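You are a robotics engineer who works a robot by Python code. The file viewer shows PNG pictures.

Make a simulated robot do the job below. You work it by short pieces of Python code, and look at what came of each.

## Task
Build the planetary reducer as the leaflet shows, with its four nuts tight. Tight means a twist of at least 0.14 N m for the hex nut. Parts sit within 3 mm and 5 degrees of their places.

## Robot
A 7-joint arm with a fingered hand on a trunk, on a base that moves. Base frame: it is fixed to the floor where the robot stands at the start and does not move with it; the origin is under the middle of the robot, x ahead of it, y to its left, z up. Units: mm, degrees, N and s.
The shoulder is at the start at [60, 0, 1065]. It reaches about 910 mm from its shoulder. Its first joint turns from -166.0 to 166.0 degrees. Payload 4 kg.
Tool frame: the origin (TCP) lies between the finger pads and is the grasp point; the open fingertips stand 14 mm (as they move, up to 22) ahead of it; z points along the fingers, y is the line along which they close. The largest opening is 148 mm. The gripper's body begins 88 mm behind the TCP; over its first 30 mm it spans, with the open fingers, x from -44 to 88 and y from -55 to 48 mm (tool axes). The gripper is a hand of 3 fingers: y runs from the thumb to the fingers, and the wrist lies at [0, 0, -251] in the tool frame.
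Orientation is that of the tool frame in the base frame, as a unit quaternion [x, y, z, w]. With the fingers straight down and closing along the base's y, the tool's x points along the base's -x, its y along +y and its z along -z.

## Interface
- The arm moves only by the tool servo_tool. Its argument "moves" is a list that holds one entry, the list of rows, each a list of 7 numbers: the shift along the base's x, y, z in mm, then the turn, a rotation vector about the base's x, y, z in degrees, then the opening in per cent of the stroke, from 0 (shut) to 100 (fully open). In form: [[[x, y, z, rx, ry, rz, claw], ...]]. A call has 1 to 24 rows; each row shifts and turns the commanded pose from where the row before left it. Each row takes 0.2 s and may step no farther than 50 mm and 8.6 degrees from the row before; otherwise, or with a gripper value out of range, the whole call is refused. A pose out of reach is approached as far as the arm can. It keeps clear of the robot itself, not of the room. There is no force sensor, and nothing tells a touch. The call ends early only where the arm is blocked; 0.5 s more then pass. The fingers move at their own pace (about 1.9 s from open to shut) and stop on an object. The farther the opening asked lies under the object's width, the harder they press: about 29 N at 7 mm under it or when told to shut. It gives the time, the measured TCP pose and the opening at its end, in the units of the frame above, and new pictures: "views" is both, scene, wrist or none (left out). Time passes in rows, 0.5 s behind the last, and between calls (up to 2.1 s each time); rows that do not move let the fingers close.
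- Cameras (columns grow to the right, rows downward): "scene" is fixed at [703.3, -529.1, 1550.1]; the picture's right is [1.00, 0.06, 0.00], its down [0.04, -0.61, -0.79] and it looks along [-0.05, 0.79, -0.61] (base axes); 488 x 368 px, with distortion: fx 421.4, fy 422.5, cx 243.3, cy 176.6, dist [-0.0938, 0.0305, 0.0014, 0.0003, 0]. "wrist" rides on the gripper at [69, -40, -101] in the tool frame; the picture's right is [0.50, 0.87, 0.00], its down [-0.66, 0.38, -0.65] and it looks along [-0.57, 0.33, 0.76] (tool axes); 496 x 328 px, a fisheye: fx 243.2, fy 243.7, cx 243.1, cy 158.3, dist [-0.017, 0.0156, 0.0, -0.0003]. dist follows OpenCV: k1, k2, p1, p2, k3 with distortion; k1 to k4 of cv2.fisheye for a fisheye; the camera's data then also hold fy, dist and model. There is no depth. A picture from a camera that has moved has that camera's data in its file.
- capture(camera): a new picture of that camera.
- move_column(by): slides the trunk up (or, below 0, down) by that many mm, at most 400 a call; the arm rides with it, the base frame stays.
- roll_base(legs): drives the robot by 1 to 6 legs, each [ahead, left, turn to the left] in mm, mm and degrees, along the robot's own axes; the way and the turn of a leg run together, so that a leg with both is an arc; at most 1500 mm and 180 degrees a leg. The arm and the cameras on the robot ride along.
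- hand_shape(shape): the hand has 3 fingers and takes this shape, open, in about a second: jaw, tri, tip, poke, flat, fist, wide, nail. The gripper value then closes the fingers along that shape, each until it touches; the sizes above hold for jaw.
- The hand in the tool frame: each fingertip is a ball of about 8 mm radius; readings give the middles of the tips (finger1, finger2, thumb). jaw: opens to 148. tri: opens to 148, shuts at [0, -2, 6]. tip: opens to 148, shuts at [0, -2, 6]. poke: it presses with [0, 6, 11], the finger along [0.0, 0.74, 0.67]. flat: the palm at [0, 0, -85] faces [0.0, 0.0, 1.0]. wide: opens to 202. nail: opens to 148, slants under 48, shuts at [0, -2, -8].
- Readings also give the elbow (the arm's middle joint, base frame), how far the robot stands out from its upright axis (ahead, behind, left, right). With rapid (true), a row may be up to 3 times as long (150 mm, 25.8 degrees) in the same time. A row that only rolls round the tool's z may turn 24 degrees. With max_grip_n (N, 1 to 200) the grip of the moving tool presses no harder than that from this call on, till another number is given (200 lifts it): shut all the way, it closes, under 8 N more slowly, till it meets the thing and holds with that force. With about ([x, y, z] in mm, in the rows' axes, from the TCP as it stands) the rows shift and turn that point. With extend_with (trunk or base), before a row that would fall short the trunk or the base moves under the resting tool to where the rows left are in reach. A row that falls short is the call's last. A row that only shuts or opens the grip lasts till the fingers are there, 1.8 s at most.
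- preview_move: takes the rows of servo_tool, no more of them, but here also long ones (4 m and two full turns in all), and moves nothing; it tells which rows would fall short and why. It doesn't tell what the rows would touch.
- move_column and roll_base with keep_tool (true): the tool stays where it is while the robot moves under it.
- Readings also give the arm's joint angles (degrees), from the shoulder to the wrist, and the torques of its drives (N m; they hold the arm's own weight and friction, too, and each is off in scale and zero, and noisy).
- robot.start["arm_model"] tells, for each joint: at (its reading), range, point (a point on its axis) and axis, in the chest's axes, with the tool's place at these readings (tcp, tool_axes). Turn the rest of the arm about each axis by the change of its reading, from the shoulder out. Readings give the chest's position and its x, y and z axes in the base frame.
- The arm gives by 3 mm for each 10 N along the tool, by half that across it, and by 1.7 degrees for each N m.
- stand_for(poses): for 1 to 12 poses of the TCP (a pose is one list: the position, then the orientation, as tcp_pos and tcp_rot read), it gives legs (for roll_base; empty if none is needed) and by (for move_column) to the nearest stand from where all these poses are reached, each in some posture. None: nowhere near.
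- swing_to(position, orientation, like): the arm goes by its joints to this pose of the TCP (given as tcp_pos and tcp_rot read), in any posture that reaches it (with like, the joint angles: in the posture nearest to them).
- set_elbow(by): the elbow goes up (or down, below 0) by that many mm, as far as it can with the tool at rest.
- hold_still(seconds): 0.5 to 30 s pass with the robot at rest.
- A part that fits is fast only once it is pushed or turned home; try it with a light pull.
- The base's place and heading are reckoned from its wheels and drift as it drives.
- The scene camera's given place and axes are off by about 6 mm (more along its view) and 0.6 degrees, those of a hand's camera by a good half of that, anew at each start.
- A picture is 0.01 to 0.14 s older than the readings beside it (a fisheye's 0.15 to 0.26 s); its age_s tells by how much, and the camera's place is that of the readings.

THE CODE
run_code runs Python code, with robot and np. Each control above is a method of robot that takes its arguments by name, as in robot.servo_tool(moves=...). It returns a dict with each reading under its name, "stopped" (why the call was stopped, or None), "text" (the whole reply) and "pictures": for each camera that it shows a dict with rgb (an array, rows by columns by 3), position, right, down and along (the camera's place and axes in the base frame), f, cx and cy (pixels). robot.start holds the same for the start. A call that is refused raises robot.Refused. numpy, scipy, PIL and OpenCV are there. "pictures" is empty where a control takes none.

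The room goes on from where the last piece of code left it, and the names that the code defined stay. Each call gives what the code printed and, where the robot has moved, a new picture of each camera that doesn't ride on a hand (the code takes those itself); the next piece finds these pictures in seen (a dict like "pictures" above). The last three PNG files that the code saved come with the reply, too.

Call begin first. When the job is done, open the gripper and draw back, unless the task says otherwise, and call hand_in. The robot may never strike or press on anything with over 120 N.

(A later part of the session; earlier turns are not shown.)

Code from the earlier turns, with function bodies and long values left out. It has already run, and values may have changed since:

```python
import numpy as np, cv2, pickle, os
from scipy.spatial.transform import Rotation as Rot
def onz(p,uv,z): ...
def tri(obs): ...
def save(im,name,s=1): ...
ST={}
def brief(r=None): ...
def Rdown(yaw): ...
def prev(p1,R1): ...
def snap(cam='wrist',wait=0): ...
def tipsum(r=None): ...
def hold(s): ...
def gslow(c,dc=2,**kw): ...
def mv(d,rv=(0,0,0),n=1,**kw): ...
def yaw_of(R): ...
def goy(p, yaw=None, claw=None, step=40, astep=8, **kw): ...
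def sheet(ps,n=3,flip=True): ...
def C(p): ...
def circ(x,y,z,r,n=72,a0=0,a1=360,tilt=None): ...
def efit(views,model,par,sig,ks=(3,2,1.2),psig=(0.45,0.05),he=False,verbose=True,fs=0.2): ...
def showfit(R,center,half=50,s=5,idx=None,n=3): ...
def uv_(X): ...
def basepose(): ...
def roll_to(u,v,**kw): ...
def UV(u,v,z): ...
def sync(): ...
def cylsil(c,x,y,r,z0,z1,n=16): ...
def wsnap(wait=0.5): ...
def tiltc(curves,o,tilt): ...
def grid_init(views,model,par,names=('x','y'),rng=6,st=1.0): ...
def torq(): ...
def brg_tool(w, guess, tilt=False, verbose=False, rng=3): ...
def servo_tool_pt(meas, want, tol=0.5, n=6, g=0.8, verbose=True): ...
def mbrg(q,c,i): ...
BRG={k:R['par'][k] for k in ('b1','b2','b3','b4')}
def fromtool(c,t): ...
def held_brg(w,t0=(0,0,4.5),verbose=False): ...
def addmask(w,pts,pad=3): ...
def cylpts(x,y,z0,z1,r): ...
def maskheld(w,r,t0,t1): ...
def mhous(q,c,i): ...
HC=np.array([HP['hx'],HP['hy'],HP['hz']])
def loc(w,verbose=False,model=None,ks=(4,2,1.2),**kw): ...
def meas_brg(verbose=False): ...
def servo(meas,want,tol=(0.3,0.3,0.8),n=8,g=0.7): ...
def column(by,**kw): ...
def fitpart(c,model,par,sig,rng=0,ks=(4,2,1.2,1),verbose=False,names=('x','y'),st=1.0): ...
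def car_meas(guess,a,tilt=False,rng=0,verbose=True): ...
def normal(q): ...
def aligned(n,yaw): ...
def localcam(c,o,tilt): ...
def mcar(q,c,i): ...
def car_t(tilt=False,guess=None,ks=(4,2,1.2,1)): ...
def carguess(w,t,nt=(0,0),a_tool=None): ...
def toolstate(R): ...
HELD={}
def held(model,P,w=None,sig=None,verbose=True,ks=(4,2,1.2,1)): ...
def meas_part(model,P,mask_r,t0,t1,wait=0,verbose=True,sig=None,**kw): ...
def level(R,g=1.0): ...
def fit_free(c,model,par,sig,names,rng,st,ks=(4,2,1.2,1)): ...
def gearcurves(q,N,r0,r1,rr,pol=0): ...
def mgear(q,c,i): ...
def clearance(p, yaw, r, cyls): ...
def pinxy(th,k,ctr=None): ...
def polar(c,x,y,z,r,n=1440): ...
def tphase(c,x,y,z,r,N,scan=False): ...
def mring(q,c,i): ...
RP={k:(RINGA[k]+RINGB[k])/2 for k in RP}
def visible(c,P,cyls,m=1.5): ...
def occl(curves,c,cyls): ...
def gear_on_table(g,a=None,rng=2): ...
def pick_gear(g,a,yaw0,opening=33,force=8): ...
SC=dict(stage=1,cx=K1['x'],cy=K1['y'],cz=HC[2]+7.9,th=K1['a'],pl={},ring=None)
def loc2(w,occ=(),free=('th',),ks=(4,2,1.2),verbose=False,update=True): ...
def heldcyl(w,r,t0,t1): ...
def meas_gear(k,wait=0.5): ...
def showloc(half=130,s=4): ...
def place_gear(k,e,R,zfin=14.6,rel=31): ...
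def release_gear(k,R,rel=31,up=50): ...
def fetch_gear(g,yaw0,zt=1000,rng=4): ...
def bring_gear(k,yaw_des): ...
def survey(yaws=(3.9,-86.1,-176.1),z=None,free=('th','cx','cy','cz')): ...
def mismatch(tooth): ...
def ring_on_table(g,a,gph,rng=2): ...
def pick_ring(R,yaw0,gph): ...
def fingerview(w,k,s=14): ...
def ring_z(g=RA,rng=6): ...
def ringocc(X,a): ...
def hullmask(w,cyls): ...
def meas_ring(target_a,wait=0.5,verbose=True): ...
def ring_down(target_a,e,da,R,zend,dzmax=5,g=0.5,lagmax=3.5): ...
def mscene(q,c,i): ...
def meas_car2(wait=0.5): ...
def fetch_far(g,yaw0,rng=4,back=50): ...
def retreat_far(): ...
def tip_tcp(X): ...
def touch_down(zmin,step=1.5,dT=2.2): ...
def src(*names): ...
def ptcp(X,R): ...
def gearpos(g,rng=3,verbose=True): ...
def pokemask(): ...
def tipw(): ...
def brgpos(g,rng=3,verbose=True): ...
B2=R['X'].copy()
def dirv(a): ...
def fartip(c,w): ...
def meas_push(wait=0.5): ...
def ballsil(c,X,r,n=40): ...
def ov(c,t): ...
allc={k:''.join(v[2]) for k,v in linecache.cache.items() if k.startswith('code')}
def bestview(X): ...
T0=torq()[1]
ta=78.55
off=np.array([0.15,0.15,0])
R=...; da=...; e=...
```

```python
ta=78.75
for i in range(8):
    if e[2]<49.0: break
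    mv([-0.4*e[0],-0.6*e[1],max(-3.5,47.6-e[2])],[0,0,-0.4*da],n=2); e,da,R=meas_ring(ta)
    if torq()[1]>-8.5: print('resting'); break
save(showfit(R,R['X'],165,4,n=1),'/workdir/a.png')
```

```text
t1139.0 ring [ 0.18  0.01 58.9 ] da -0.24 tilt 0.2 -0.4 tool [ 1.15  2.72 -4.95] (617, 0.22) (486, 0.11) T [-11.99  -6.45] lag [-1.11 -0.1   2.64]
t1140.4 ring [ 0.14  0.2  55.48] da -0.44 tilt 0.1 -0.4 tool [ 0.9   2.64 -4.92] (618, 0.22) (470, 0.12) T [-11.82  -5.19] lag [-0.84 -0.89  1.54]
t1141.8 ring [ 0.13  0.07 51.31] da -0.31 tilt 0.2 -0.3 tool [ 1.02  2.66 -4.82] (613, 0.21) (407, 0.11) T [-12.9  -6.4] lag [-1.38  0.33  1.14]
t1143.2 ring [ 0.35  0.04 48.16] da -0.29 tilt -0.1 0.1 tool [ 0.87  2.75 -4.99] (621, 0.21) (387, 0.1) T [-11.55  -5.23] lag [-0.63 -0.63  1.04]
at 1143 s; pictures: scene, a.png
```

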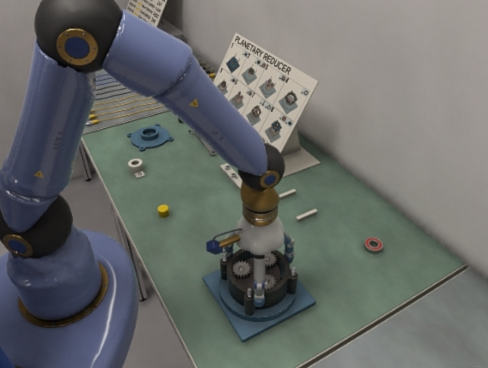

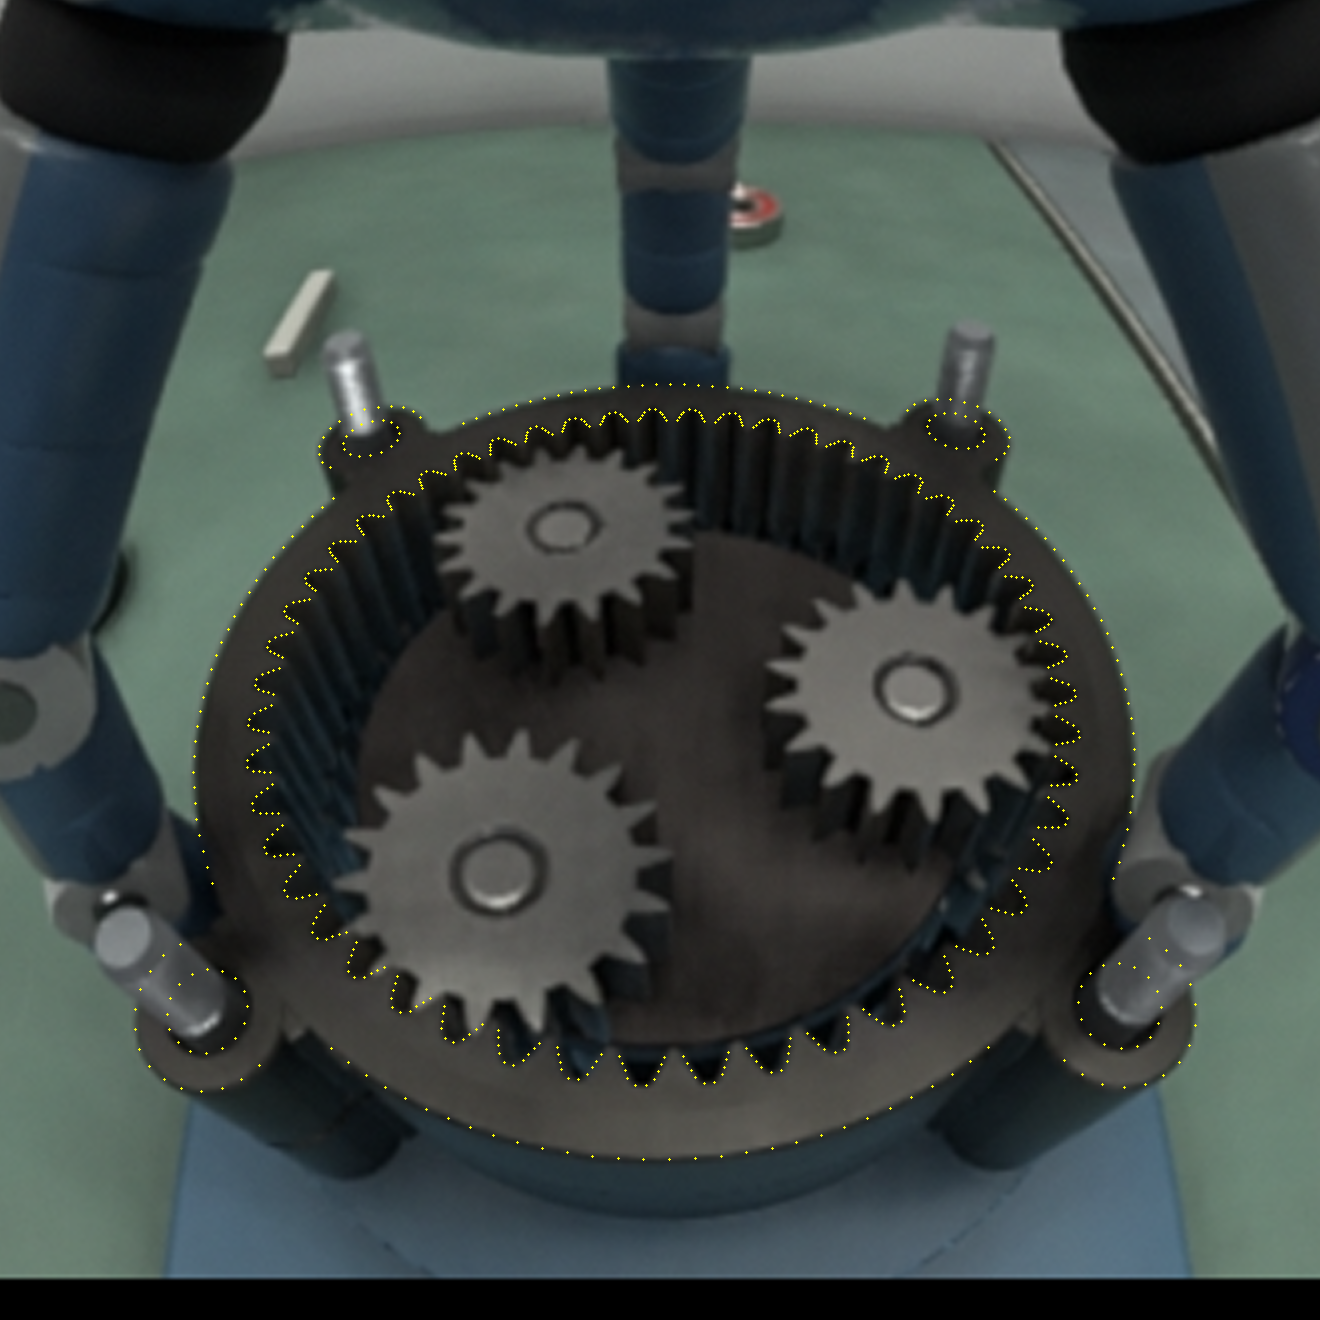

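```python
q=R['par']
ST['claw']=78; gslow(90,2,max_grip_n=200); hold(0.5); print(tipsum())
mv([0,0,60],n=8); sync()
SC['ring']=dict(x=q['x'],y=q['y'],z=HC[2]+48.2,a=q['a'],g=2.66)
R=survey((3.9,-86.1,-176.1),z=990); save(showfit(R,HC+[0,0,45],100,3.3,n=3),'/workdir/a.png')
print('off',SC['cx']-HC[0],SC['cy']-HC[1],SC['cz']-HC[2],'mm',mismatch(q['a']+2.66),{k:np.linalg.norm(v-HC[:2]).round(2) for k,v in SC['gc'].items()})
Rr=efit(R['cams'],mring,dict(RP,x=HC[0],y=HC[1],z=HC[2]+48.2,a=78.6,g=2.66,teeth=1,tx=0,ty=0),dict(x=2,y=2,z=2,a=1,tx=1,ty=1),psig=None,ks=(2,1.2,1)); q=Rr['par']
print(np.array([q['x'],q['y'],q['z']])-HC); SC['ring']=dict(x=q['x'],y=q['y'],z=q['z'],a=q['a'],g=2.66)
def sunphase():
    out=[]
    for k,f in SC['pl'].items():
        e=SC['gc'][k]-np.mean(list(SC['gc'].values()),0); th=np.degrees(np.arctan2(e[1],e[0]))
        out.append((th+(th+180-f-10)*18/15)%24)
    return np.array(out)
print('sun',sunphase())
```

```text
w 132.8 r [73.8 73.7 74.6] z [5.4 6.  5.9]
th=-60.03(0.39) cx=693.78(0.05) cy=5.93(0.05) cz=909.23(0.09) f0=10.27(0.06) dx0=-0.07(0.20) dy0=-0.17(0.13) dz0=1.00(0.10) f1=10.01(0.05) dx1=-0.16(0.20) dy1=-0.08(0.12) dz1=1.02(0.10) f2=10.40(0.05) dx2=-0.02(0.05) dy2=-0.08(0.23) dz2=0.99(0.10)
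 n/med: 1486/0.14 1495/0.15 1491/0.15
off 0.5010025852840272 0.007695195448193637 30.259251230272184 mm [ 0.41 -0.3   0.23] {0: np.float64(33.36), 1: np.float64(33.11), 2: np.float64(32.52)}
x=693.61(0.01) y=5.94(0.01) z=927.15(0.02) a=78.43(0.01) tx=0.03(0.03) ty=0.01(0.04)
 n/med: 721/0.17 730/0.15 714/0.14
[ 0.33  0.02 48.18]
sun [11.55 12.22 11.34]
at 1156 s; pictures: scene, a.png
```

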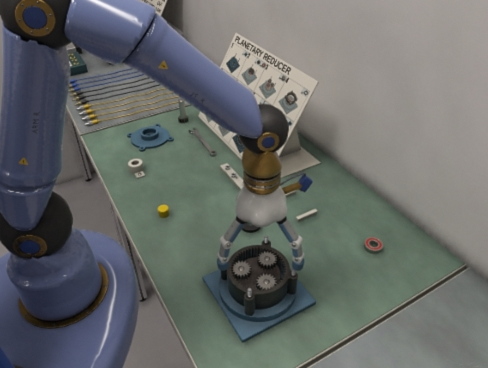

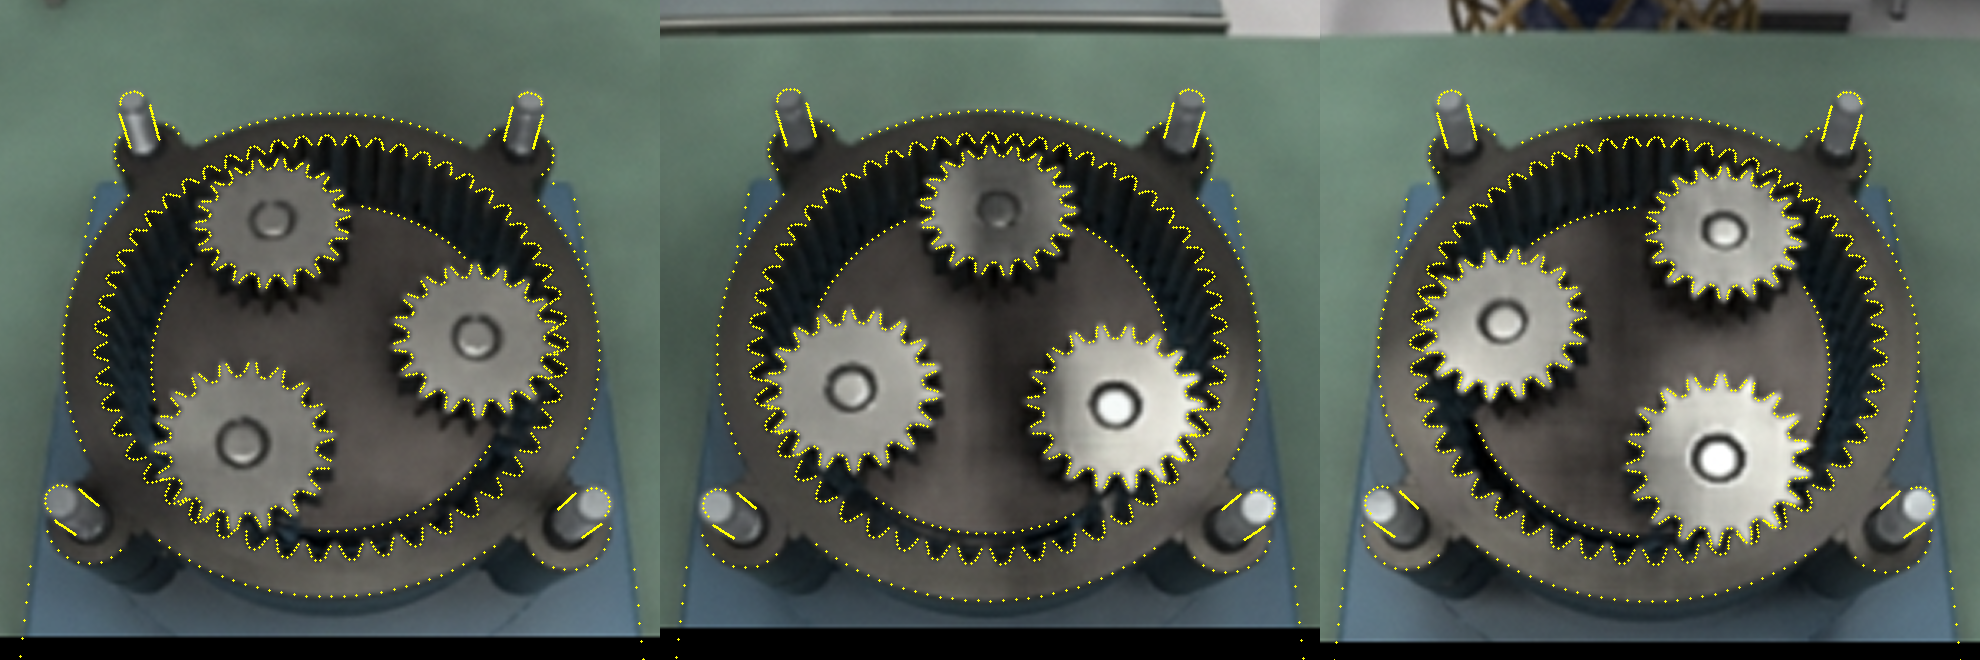

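```python
def brg_on_table(g,rng=2):
    w=wsnap(); R=fitpart(w,mbrg,dict(BRG,x=g[0],y=g[1],z=g[2]),dict(x=5,y=5,z=3),rng=rng,ks=(2,1.5,1))
    print('  brg',R['X'],'tool',R['t'],R['q'],torq()[[1,3]]); return R
def pick_round(meas,g,opening,closed,tz,force=8,mid=None):
    R=meas(g); g=R['X']
    gslow(opening,3); mv(ST['cR'].apply(R['t']-[0,0,tz+7]),n=3)
    servo_tool_pt(lambda:meas(g)['t'],[0,0,tz],tol=np.array([0.9,0.9,0.6]),n=5,verbose=False)
    gslow(mid or closed+6,2,max_grip_n=force); gslow(closed,1.2)
    R=meas(g); print(tipsum()); HELD['s']=toolstate(R); return R
for z in (890,864):
    t=prev([B2[0]+2,B2[1]+1,z],Rdown(-30)); print(t.split('\n')[0])
goy([ST['cp'][0],ST['cp'][1],1000],-30); goy(UV(805,-390,985),-30,claw=37,step=35); goy(UV(850,-397,910),step=25); goy([B2[0],B2[1],B2[2]+24],step=10); brief()
R=pick_round(brg_on_table,B2,35,22,2.4)
mv([0,0,8],n=3); R=held(mbrg,BRG,sig=dict(x=5,y=5,z=5,tx=6,ty=6),ks=(2,1.5,1)); print(R['X'])
save(showfit(R,R['X'],70,5,n=1),'/workdir/a.png')
```

```text
every row is in reach
every row is in reach
t 1164.5 p [950.8, 147.6, 884.7] q [0.259, 0.966, 0.001, 0.0] w 54.5 J [65.4, 70.7, 12.7, 35.7, -12.4, 74.4, -35.3] stop None
  brg [950.48 147.95 860.74] tool [ 0.72 -0.12 23.32] (183, 0.19) [-21.2  -6.1]
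  brg [949.34 147.99 861.25] tool [ 0.98 -0.42 10.24] (165, 0.21) [-21.11  -6.31]
  brg [950.32 147.84 860.43] tool [ 0.41 -1.24  4.36] (162, 0.21) [-20.84  -6.05]
  brg [950.04 147.37 860.01] tool [ 0.   -0.72  4.03] (160, 0.19) [-17.94  -4.86]
  brg [949.5  148.52 860.94] tool [-0.35 -0.11  3.73] (163, 0.18) [-15.78  -4.  ]
  brg [949.54 148.4  860.75] tool [-0.27 -0.17  4.06] (167, 0.19) [-15.2   -3.02]
  brg [950.85 144.8  859.3 ] tool [-1.98  1.14  4.65] (28, 0.32) [-15.56  -4.25]
w 46.1 r [26.  25.1 29.2] z [4.1 4.3 5.3]
held [-1.19 -0.11  4.29] n [-4.9   6.03] a 150.0 (62, 0.32) w 43.9 r [26.6 25.2 28.3] z [4.9 5.  5.6] [-21.18  -6.46]
[950.27 145.69 862.3 ]
at 1176 s; pictures: scene, a.png
```

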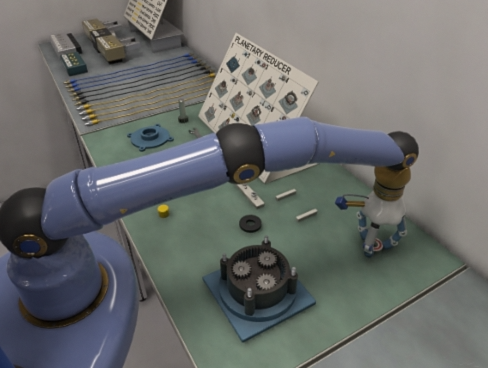

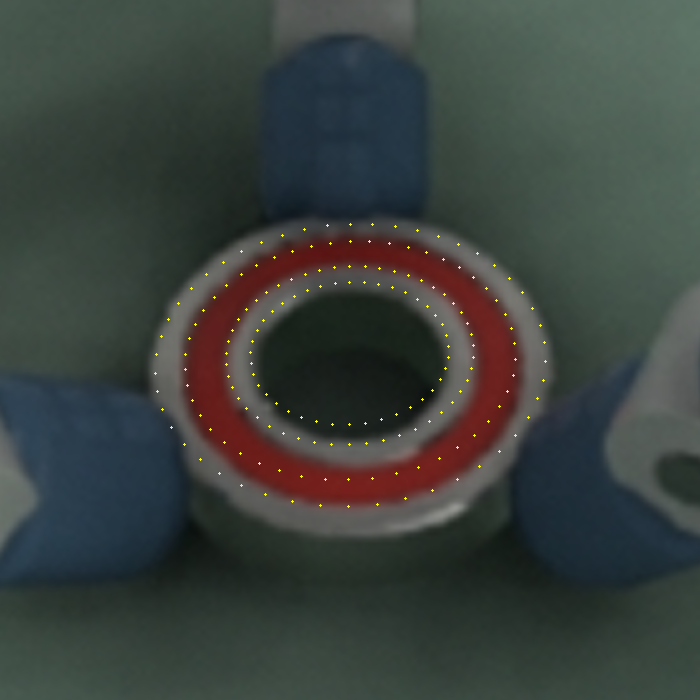

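```python
def held_b(rng=3,z=4.0):
    w=wsnap(); c=C(w); g=fromtool(c,np.array([0,0,z])); par=grid_init([c],mbrg,dict(BRG,x=g[0],y=g[1],z=g[2],tx=0,ty=0),names=('x','y','z'),rng=rng,st=1)
    R=fitpart(c,mbrg,par,dict(x=5,y=5,z=5,tx=4,ty=4),ks=(2,1.5,1)); s=toolstate(R); HELD['s']=s
    print('held',s[0],'n',s[1],R['X'],R['q'],tipsum(),torq()[[1,3]]); return R
R=held_b(); mv([0,0,10],n=3); R=held_b(); hold(1); R=held_b()
save(showfit(R,R['X'],70,5,n=1),'/workdir/a.png')
```

```text
held [ 0.33 -1.28  3.59] n [0.5 0.1] [948.28 145.44 862.96] (108, 0.16) w 43.9 r [26.6 25.2 28.3] z [4.9 5.  5.6] [-21.11  -6.58]
held [ 0.48 -1.33  3.4 ] n [0.18 0.07] [949.19 144.78 872.67] (110, 0.16) w 43.9 r [26.6 25.2 28.3] z [4.9 5.  5.6] [-21.1   -6.65]
held [ 0.33 -1.13  3.07] n [ 1.05 -0.71] [949.41 144.88 872.96] (109, 0.16) w 44.3 r [25.8 26.1 28.3] z [4.8 4.3 5.6] [-21.28  -6.47]
at 1179 s; pictures: scene, a.png
```

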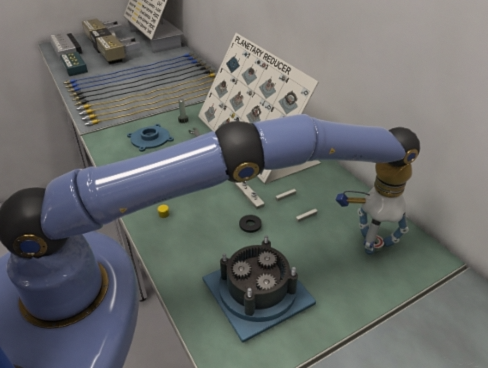

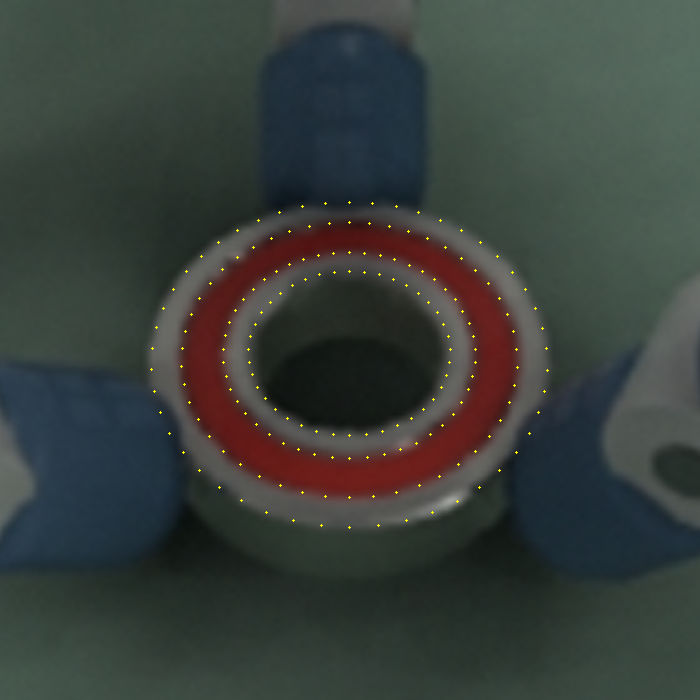

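```python
retreat_far(); B2n=UV(590,-120,860.8)
goy([B2n[0],B2n[1],965],10,step=30); goy([B2n[0],B2n[1],885],step=20); brief()
R=held_b(2,3.2)
mv([0,0,865-R['X'][2]],n=4); R=held_b(2,3.2); T0=torq()[1]
for i in range(5):
    mv([0,0,-1.3]); print(ST['p'][2],(ST['p']-ST['cp'])[2],torq()[1]-T0)
    if torq()[1]-T0>1.3: break
R=held_b(2,3.2)
gslow(34,1.5); mv([0,0,30],n=4); R=brg_on_table(R['X'],3); B2n=R['X'].copy()
save(showfit(R,R['X'],70,5,n=1),'/workdir/a.png')
```

```text
t 1186.1 p [558.1, 225.0, 883.2] q [-0.085, 0.996, -0.002, 0.002] w 44.6 J [49.9, 28.7, 26.4, 123.6, -23.9, 32.6, -23.2] stop None
held [ 0.26 -0.78  3.21] n [1.38 0.  ] [557.92 223.95 880.75] (119, 0.17) w 44.6 r [27.1 26.1 28.3] z [5.1 4.3 5.6] [-11.84  -4.28]
held [-0.03 -0.76  3.5 ] n [0.7  0.22] [558.9  224.87 865.21] (118, 0.17) w 44.6 r [25.9 26.1 28.3] z [5.3 4.3 5.6] [-12.4  -4.1]
867.4 -0.5464195785608581 0.4399999999999995
865.3 -1.3464195785609263 0.5
864.1 -1.2464195785609036 0.05000000000000071
863.9 -0.14641957856099452 2.2200000000000006
held [-0.15 -1.03  3.52] n [ 0.88 -0.92] [557.79 223.87 860.3 ] (116, 0.14) w 44.3 r [26.3 26.1 28.3] z [3.8 4.3 5.6] [-10.95  -3.38]
  brg [558.42 223.61 860.52] tool [ 0.18 -0.96 32.24] (173, 0.13) [-11.02  -4.06]
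at 1194 s; pictures: scene, a.png
```

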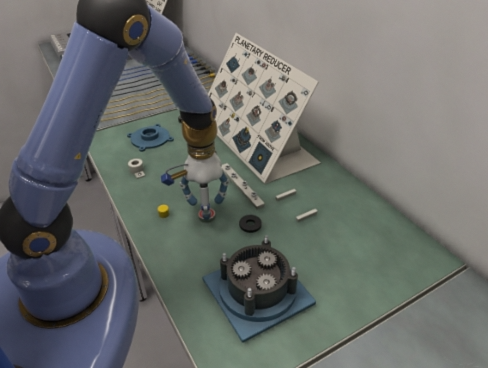

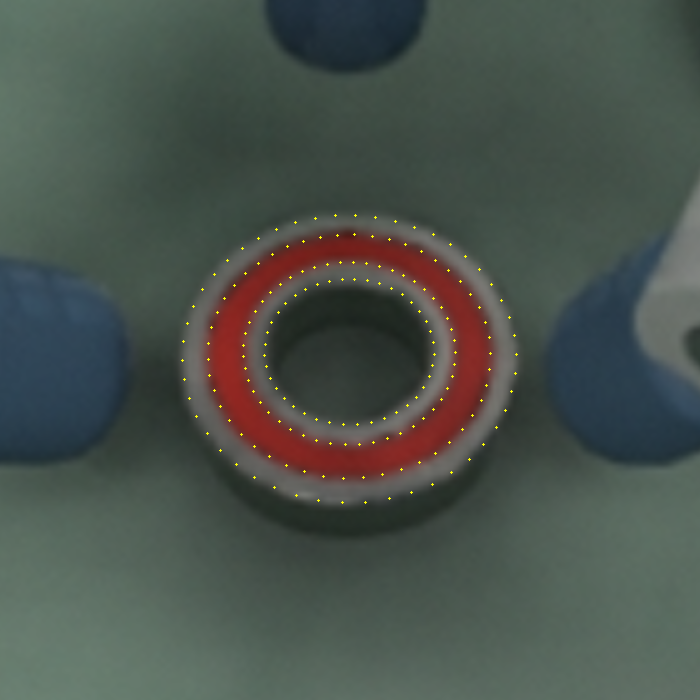

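```python
goy(UV(620,-250,1060),3.9,claw=90,step=30)
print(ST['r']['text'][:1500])
for k in ('code70','code71','code72','code73','code74','code75','code76'):
    pass
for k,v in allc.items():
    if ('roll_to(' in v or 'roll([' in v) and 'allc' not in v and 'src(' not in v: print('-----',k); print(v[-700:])
```

```text
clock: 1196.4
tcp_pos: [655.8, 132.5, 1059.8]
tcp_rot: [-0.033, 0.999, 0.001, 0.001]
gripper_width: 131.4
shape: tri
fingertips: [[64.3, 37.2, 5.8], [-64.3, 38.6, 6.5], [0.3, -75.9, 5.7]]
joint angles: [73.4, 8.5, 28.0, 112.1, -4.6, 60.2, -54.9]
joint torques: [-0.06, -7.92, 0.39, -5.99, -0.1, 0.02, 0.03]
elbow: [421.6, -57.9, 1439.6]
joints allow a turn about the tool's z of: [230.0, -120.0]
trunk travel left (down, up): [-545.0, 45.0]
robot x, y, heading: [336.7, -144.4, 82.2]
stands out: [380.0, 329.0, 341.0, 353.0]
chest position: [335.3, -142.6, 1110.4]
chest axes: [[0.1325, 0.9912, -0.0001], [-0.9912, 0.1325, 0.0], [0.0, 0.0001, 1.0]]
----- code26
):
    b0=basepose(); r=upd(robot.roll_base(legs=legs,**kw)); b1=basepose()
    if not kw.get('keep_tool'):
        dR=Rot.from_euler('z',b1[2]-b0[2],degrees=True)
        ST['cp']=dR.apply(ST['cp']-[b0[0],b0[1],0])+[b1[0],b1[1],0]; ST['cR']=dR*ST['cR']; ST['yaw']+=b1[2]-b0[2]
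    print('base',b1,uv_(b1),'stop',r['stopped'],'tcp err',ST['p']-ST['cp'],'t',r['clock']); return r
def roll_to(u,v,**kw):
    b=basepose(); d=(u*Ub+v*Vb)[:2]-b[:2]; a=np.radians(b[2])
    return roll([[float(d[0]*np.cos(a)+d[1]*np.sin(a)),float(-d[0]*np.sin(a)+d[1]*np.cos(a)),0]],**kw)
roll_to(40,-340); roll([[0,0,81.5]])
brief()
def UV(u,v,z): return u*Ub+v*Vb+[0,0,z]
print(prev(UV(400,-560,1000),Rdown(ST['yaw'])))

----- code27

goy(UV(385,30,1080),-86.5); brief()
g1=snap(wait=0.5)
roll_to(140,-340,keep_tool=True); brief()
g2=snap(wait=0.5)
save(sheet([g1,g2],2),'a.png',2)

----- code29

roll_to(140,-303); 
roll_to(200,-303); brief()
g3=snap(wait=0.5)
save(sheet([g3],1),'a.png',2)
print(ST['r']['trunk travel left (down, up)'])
at 1196 s; pictures: scene
```

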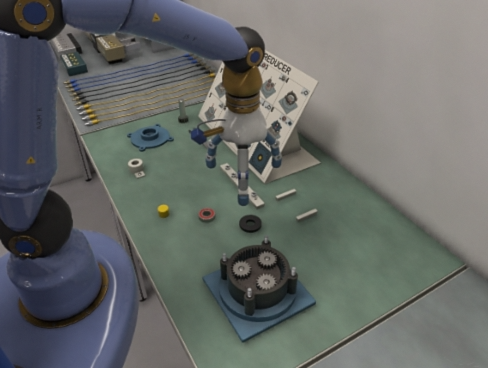

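```python
s=snap('scene')
for px in ((358/2.5,750/2.5),(220/2.5,448/2.5)):
    X=onz(s,px,0); print(px,X,uv_(X))
print('bench left edge',uv_(onz(s,(203/2.5,340/2.5),849)),uv_(onz(s,(500/2.5,260/2.5),849)))
b0=basepose()
r=roll_to(198,-206)
if not r['stopped']: r=roll_to(198,-106)
brief(); print(ST['r']['chest position'])
```

```text
(143.2, 300.0) [196.65 568.16   0.  ] [478. 365.]
(88.0, 179.2) [-352.82 1402.79    0.  ] [ 480. 1364.]
bench left edge [414. 400.] [831. 398.]
base [274.3 -59.4  82.7] [ 196. -201.] stop None tcp err [ 7.25 -7.2  -0.5 ] t 1197.9
base [225.5  13.7  82.5] [ 196. -113.] stop None tcp err [ 3.07 -2.29 -0.6 ] t 1199.5
t 1199.5 p [545.4, 291.2, 1059.4] q [-0.035, 0.999, 0.0, 0.002] w 131.4 J [73.3, 8.5, 28.0, 112.2, -4.7, 60.2, -54.8] stop None
[226.1, 15.5, 1110.2]
at 1199 s; pictures: scene
```

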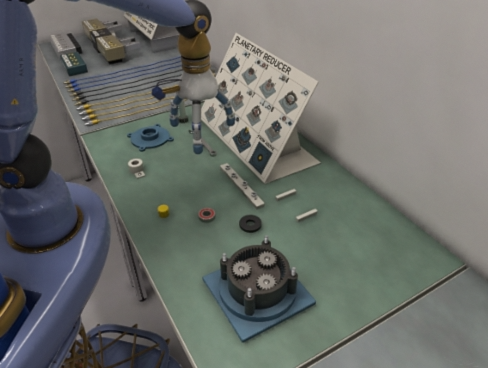

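```python
sync(); ST['yaw']=yaw_of(ST['R']); print(ST['yaw']); ST['cR']=ST['R']
SH=np.array(ST['r']['chest position'])+60*dirv(basepose()[2]); print('SH',SH,uv_(SH))
goy([HC[0],HC[1],1030],3.9,step=30); goy([HC[0],HC[1],992],step=20); brief()
vs=[]
for y in (3.9,-86.1,-176.1):
    goy(None,y); vs.append(wsnap())
brief()
def scq():
    S=SC; q=dict(cx=S['cx'],cy=S['cy'],cz=S['cz'],th=S['th'])
    for k,f in S['pl'].items(): q.update({'f%d'%k:f,'dx%d'%k:0,'dy%d'%k:0,'dz%d'%k:1})
    return q
def shifted(basemodel,q0):
    cache={}
    def m(q,c,i):
        if i not in cache: cache[i]=basemodel(q0,c,i)
        Rz=Rot.from_euler('z',q['a'],degrees=True); o=np.array([q['x'],q['y'],q['z']])
        return [(Rz.apply(cv[0]-HC)+HC+o,Rz.apply(cv[1]))+tuple(cv[2:]) for cv in cache[i]]
    return m
m=shifted(mscene,scq())
par=grid_init(vs,m,dict(x=0,y=0,z=0,a=0),rng=16,st=2); print(par)
Rl=efit(vs,m,par,dict(x=5,y=5,z=3,a=2),ks=(4,2,1.2),psig=(0.6,0.08)); print(Rl['dp'])
save(showfit(Rl,HC+[par['x'],par['y'],45],100,3.3,n=3),'/workdir/a.png')
```

```text
4.013061815020933
SH [ 233.93   74.99 1110.2 ] [236. -67.]
t 1202.9 p [693.9, 6.9, 993.3] q [-0.034, 0.999, 0.001, 0.001] w 131.4 J [99.8, 26.1, 11.5, 99.0, -6.0, 55.4, -97.4] stop None
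t 1210.3 p [693.8, 7.2, 991.9] q [0.999, 0.034, 0.0, -0.001] w 131.4 J [71.4, 27.8, -25.5, 99.1, 14.1, 56.3, 66.4] stop None
{'x': np.float64(0.0), 'y': np.float64(0.0), 'z': 0, 'a': 0}
x=-0.68(0.35) y=-0.00(0.35) z=-0.04(0.35) a=0.06(0.05)
 n/med: 1479/0.14 1487/0.16 1491/0.18
[[-0.06  0.12 -0.26  0.2  -0.08  0.02]
 [ 0.11 -0.24  0.06 -0.01 -0.15 -0.02]
 [-0.04  0.12  0.21 -0.09  0.09  0.01]]
at 1210 s; pictures: scene, a.png
```

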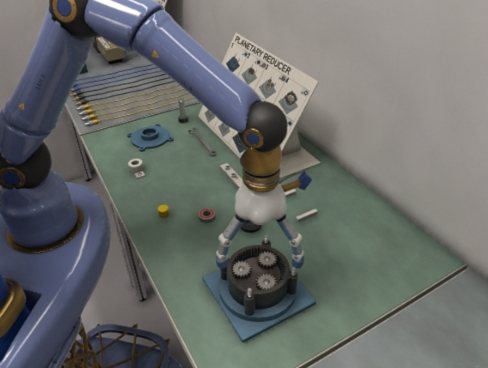

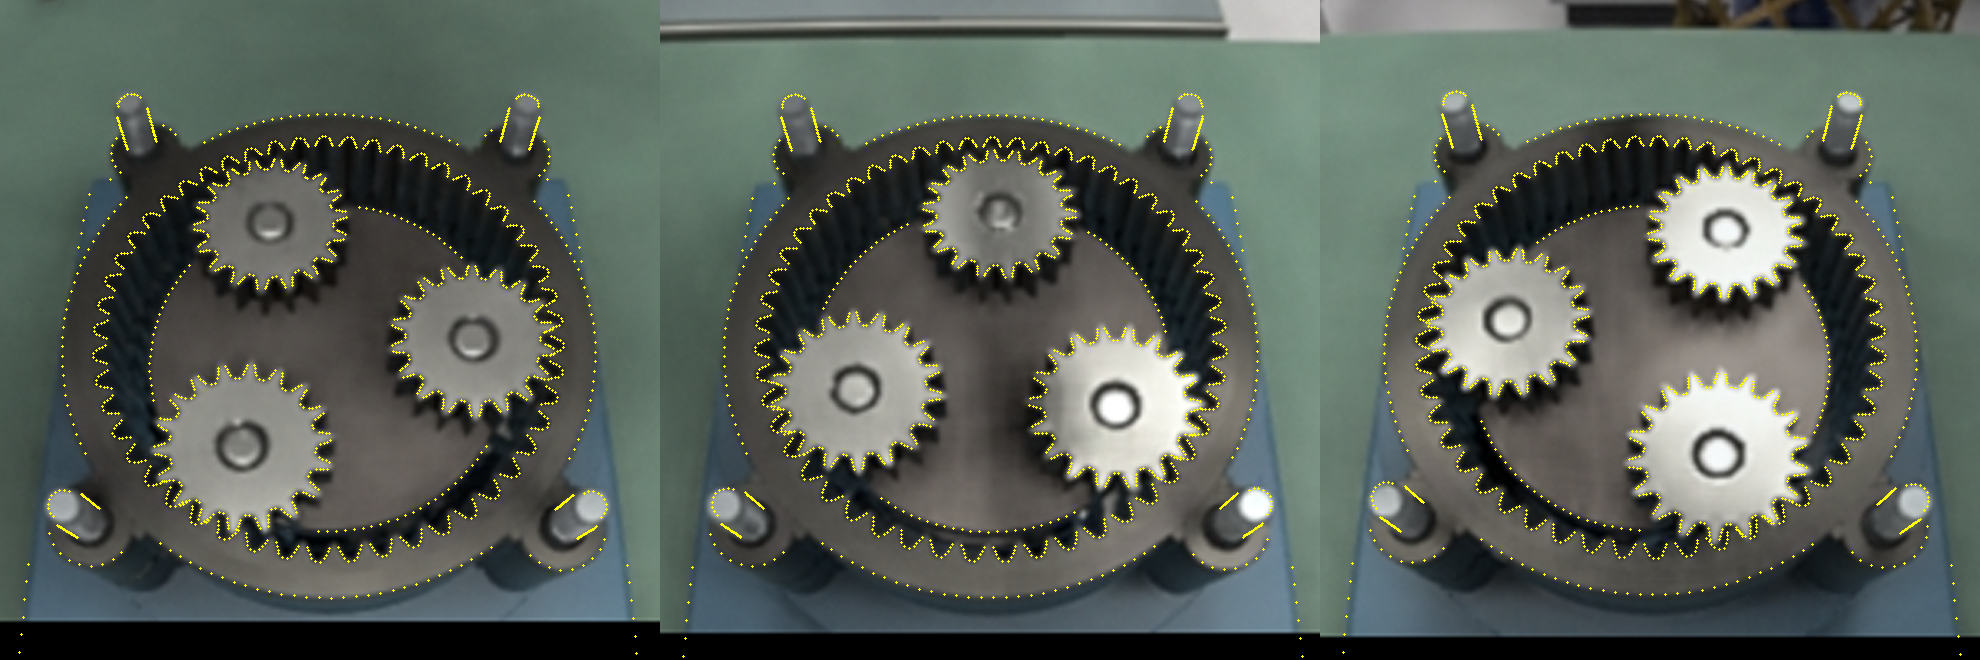

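```python
goy([HC[0],HC[1],1040],-90,step=25); goy(UV(590,0,1040),3.5,step=35); goy(UV(600,280,1020),3.5,step=35); brief()
V1=[wsnap()]
goy(UV(590,281,960),3.5,step=25); V1.append(wsnap())
goy(None,-60); V1.append(wsnap())
goy(None,60); V1.append(wsnap()); brief()
save(sheet(V1,2),'/workdir/a.png',2)
```

```text
off by [-0.69  3.76  1.6 ]
t 1218.0 p [343.3, 562.3, 1018.4] q [-0.027, 1.0, -0.001, 0.001] w 131.4 J [23.4, 31.4, 25.9, 87.9, -14.8, 64.1, -5.0] stop None
t 1226.6 p [336.6, 560.5, 959.2] q [-0.501, 0.865, 0.0, -0.001] w 131.4 J [30.9, 38.2, 37.4, 93.1, -26.3, 57.6, -52.7] stop None
at 1227 s; pictures: scene, a.png
```

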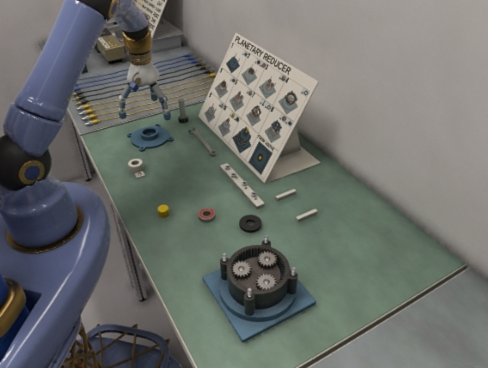

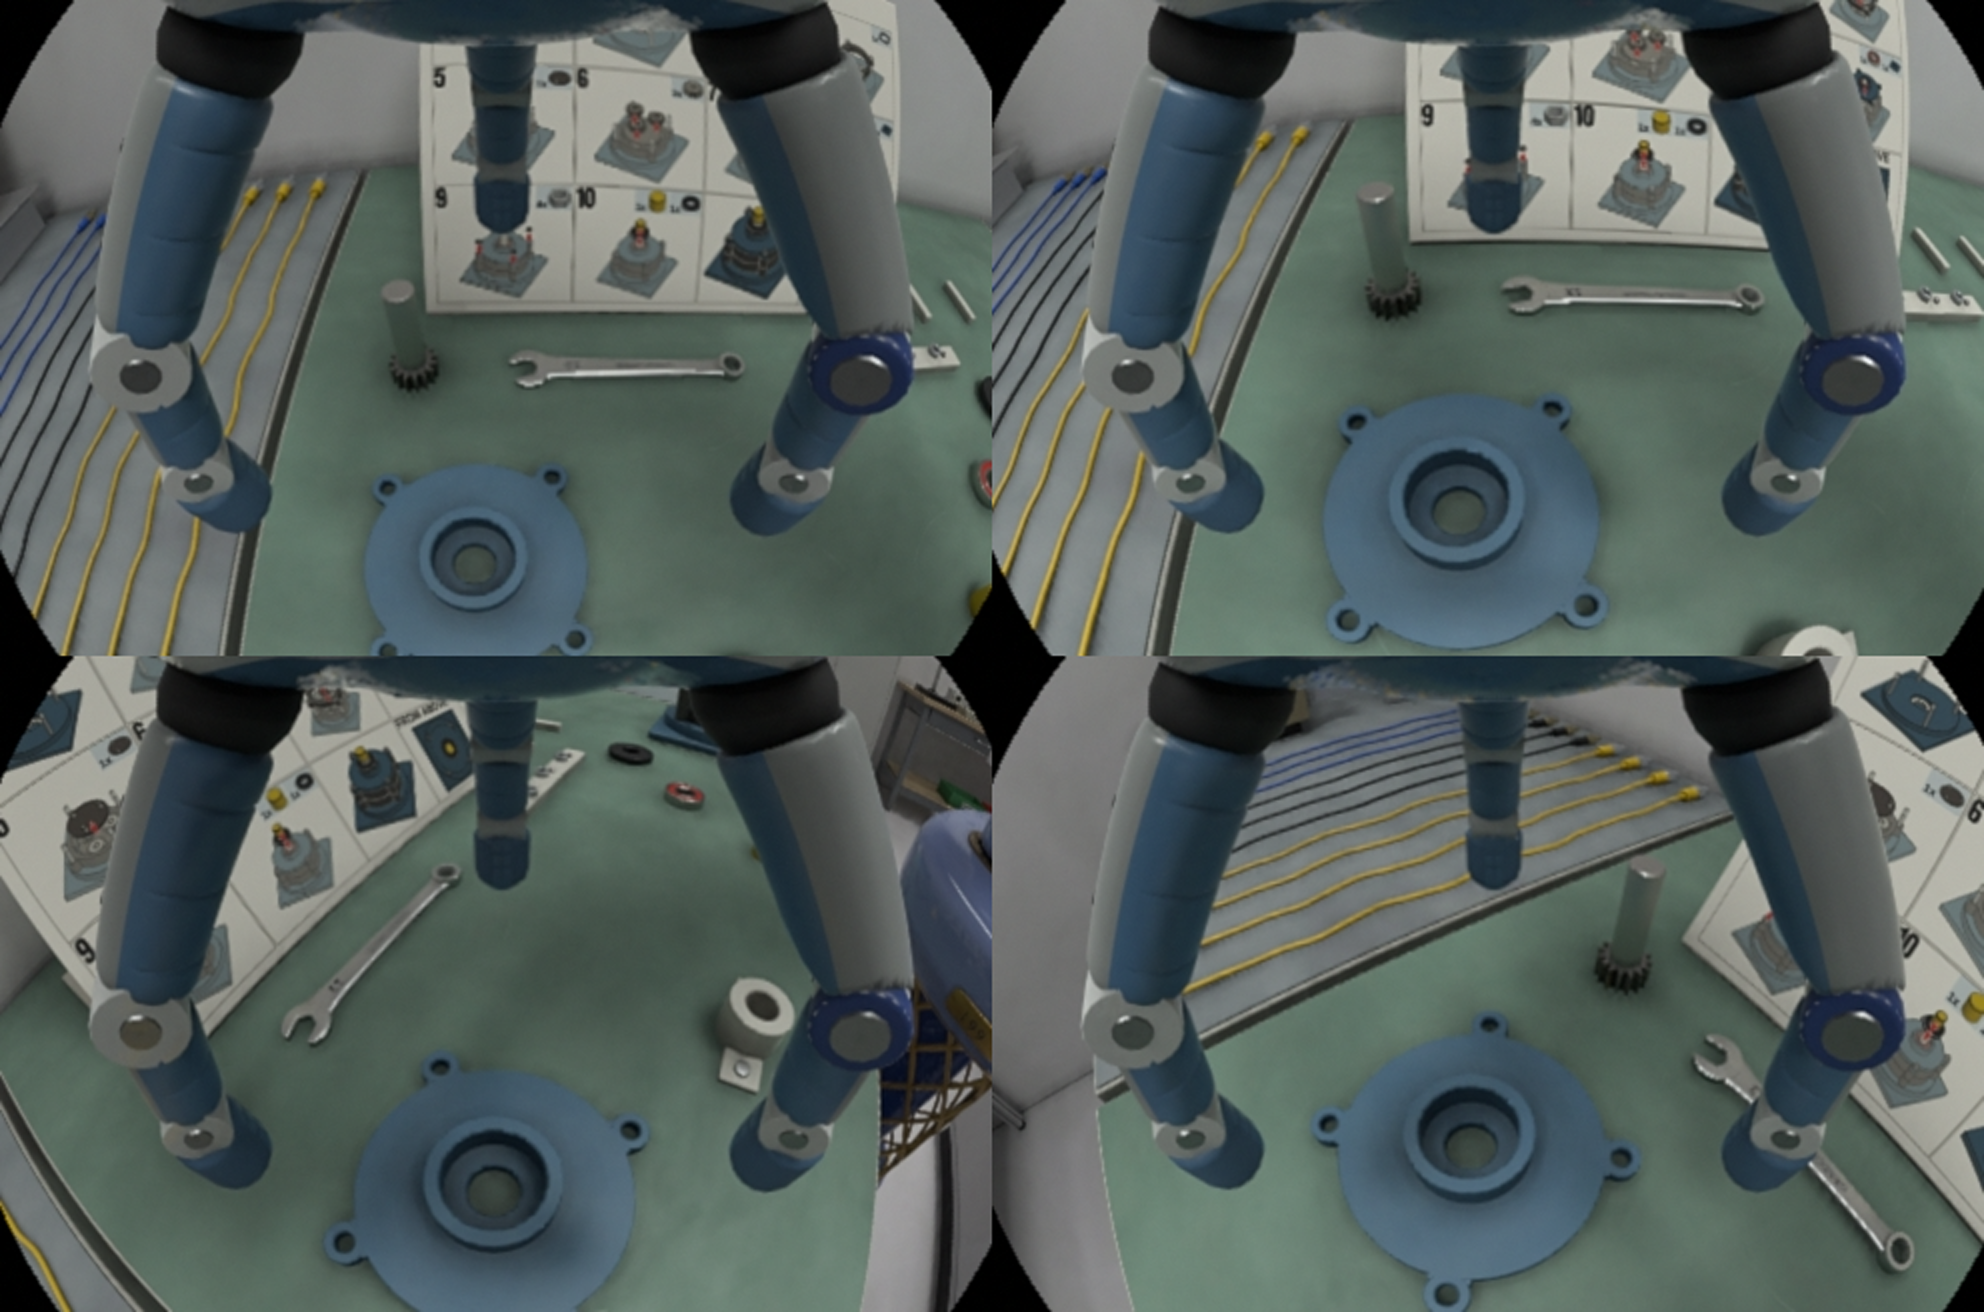

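```python
def px(U,V,s=2,n=2):
    i=int(V//(328*s))*n+int(U//(496*s)); u=U%(496*s); v=V%(328*s)
    return i,(495-(u+0.5)/s+0.5,327-(v+0.5)/s+0.5)
def tri_(views,pts,**kw): return tri([(C(views[px(*p,**kw)[0]]),px(*p,**kw)[1]) for p in pts])
St,e=tri_(V1,[(398,291),(1375,192),(1646,869)]); print('shaft top',St,uv_(St),e)
Cb,e=tri_(V1,[(472,553),(1456,496),(492,1177),(1468,1131)]); print('boss',Cb,uv_(Cb),e)
for pts in ([(552,477),(1552,409),(440,1067),(1620,1158)],[(388,488),(1355,422),(343,1242),(1490,1024)]):
    X,e=tri_(V1,pts); d=X-Cb; print('lug',X,np.hypot(d[0],d[1]),np.degrees(np.arctan2(d[1],d[0])),e)
print(uv_(onz(C(V1[1]),px(1412,240)[1],849)))
```

```text
shaft top [411.6  677.54 927.9 ] [717. 338.] [0.15861502259196597, 0.5257313293083032, 0.6345952193893764]
boss [326.93 569.02 872.31] [587. 294.] [0.43883296784588677, 0.7609287444694551, 0.9421839461259641, 0.521997418867955]
lug [393.48 560.87 856.63] 67.05131926317404 -6.979590689386437 [0.6122582597580335, 0.2760425421750374, 0.714500754138639, 0.4672859731400785]
lug [334.52 636.63 855.67] 68.03965591257027 83.59761649196346 [0.9620812799854891, 0.49223592894998824, 0.8770611982454686, 0.7382539942101253]
[779. 335.]
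at 1227 s; pictures: none, as the robot has not moved
```

```python
SP=dict(rs=10,rt=9.3,L=65,w0=1.45,w1=0.9,rr=12.7,ch=1.0)
def msun(q,c,i):
    o=np.array([q['x'],q['y'],q['z']]); tl=(q.get('tx',0),q.get('ty',0)); lc=localcam(c,o,tl); out=[]
    P,T=circ(0,0,0,q['rt'],36); out.append((P,T,0))
    out+=cylsil(lc,0,0,q['rs'],-q['L']+6,-3,30)
    if q.get('teeth',1):
        P,T,_=gearcurves(q,15,13.6,15.9,q['rr']); P=P+[0,0,-q['L']]
        out.append((P,T,0,visible(lc,P,[(0,0,q['rs'],-q['L']+0.3,0)])))
    return tiltc(out,o,tl)
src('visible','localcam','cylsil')
goy(UV(660,320,985),3.5,step=25); V2=[wsnap()]
goy(UV(690,335,965),30,claw=50,step=15); V2.append(wsnap()); brief()
vs=[V1[1],V1[3]]+V2
par=dict(SP,x=St[0],y=St[1],z=St[2],a=0,teeth=0)
R=efit(vs,msun,par,dict(x=3,y=3,z=3,rs=1,rt=1),ks=(3,2,1.2),psig=(0.7,0.08))
par=grid_init(R['cams'],msun,dict(R['par'],teeth=1,a=12),names=('a','L'),rng=(12,4),st=(1.5,1)); print(par['a'],par['L'])
R=efit(R['cams'],msun,par,dict(x=3,y=3,z=3,rs=1,rt=1,a=3,L=2,w0=0.3,w1=0.3,rr=0.5),ks=(2,1.2,1),psig=(0.3,0.05))
save(showfit(R,St-[0,0,45],60,4,n=4),'/workdir/a.png')
```

```text
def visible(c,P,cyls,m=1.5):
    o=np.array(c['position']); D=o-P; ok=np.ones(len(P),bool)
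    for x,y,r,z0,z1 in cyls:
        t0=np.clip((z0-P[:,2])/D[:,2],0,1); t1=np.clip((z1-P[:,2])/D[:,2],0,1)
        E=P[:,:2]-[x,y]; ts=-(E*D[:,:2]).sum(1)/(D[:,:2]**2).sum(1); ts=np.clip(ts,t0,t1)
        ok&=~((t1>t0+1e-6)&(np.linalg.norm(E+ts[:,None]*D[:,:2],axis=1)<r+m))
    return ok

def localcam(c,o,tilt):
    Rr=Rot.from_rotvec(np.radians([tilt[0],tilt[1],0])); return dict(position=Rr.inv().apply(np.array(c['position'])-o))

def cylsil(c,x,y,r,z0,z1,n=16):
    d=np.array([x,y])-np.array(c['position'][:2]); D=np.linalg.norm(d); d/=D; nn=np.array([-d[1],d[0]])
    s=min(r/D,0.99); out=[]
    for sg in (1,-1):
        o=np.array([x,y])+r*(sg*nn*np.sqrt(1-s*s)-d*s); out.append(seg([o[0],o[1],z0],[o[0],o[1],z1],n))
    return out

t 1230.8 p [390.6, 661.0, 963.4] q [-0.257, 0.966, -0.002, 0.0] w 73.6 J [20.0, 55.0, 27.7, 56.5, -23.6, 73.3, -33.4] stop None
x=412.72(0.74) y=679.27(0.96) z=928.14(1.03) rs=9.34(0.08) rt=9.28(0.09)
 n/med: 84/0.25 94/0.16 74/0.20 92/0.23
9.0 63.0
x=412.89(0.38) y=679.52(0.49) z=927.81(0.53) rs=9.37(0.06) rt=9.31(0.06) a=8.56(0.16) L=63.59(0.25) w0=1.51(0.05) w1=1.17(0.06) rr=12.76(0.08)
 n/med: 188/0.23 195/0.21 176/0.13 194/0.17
at 1231 s; pictures: scene, a.png
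```

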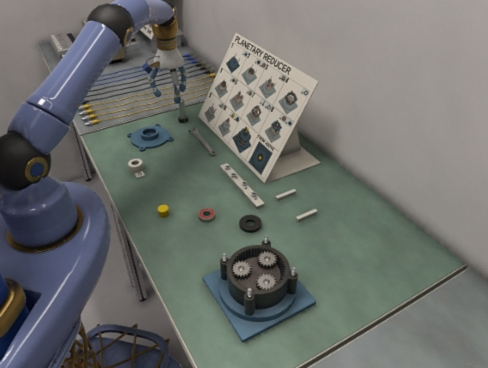

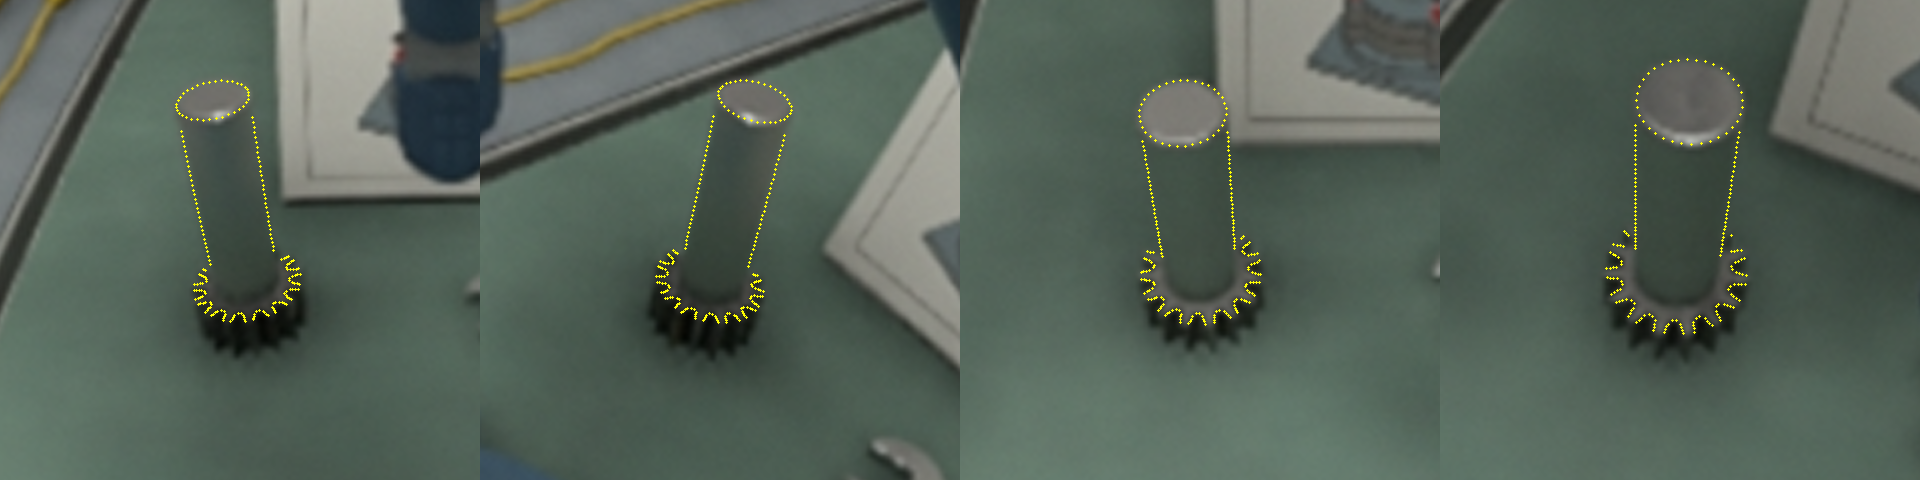

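```python
SP={k:R['par'][k] for k in ('rs','rt','L','w0','w1','rr')}; q=R['par']; St=np.array([q['x'],q['y'],q['z']]); aS=q['a']
def sun_on_table(g,rng=2,tilt=False):
    w=wsnap(); sig=dict(x=5,y=5,z=3,a=2)
    R=fitpart(w,msun,dict(SP,x=g[0],y=g[1],z=g[2],a=aS),sig,rng=rng,ks=(2,1.5,1))
    print('  sun',R['X'],'a %.1f'%R['par']['a'],'tool',R['t'],R['q'],torq()[[1,3]]); return R
print(prev(St+[0,0,-14],Rdown(30)).split('\n')[0])
goy([St[0],St[1],St[2]+28],30,claw=34,step=12); R=sun_on_table(St); 
mv(ST['cR'].apply(R['t']-[0,0,8]),n=3); R=sun_on_table(St)
mv(ST['cR'].apply(R['t']-[0,0,-13]),n=4); gslow(24,3)
servo_tool_pt(lambda:sun_on_table(St)['t'],[0,-0.3,-13],tol=np.array([0.7,0.7,2.5]),n=6,verbose=False)
gslow(17,1.5,max_grip_n=15); print(tipsum()); gslow(10,1.0); print(tipsum()); gslow(4,2); print(tipsum())
R=sun_on_table(St); HELD['s']=toolstate(R)
mv([0,0,8],n=3); R=held(msun,SP,ks=(2,1.5,1)); print(R['X']); hold(1.5); R=held(msun,SP,ks=(2,1.5,1)); print(R['X'])
save(showfit(R,R['X']-[0,0,30],100,4,n=1),'/workdir/a.png')
```

```text
every row is in reach
  sun [412.46 679.83 929.27] a 8.9 tool [ 1.14  1.11 26.01] (188, 0.24) [-20.25  -5.72]
  sun [412.76 680.22 928.97] a 9.0 tool [-0.14 -0.27  7.66] (187, 0.26) [-20.04  -5.91]
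  sun [412.12 679.89 929.33] a 8.7 tool [  0.18  -0.81 -11.68] (161, 0.31) [-20.04  -6.02]
w 24.6 r [19.9 20.3 20. ] z [6.7 6.1 6.1]
w 22.5 r [13.9 14.1 16.3] z [4.8 3.9 4.4]
w 22.5 r [13.9 14.1 16.3] z [4.8 3.9 4.4]
  sun [412.92 681.06 925.31] a 8.5 tool [-1.2  -0.38 -9.02] (87, 0.16) [-21.21  -6.57]
held [-1.57 -0.09 -8.39] n [-0.14 -0.64] a -158.8 (85, 0.21) w 22.4 r [13.9 14.1 16.3] z [4.8 3.9 4.4] [-21.37  -6.52]
[413.68 682.71 932.99]
held [-2.13  0.44 -8.72] n [-0.78 -0.05] a -158.8 (85, 0.22) w 22.4 r [13.9 14.1 16.3] z [4.8 3.9 4.4] [-21.46  -6.72]
[413.89 683.45 933.25]
at 1245 s; pictures: scene, a.png
```

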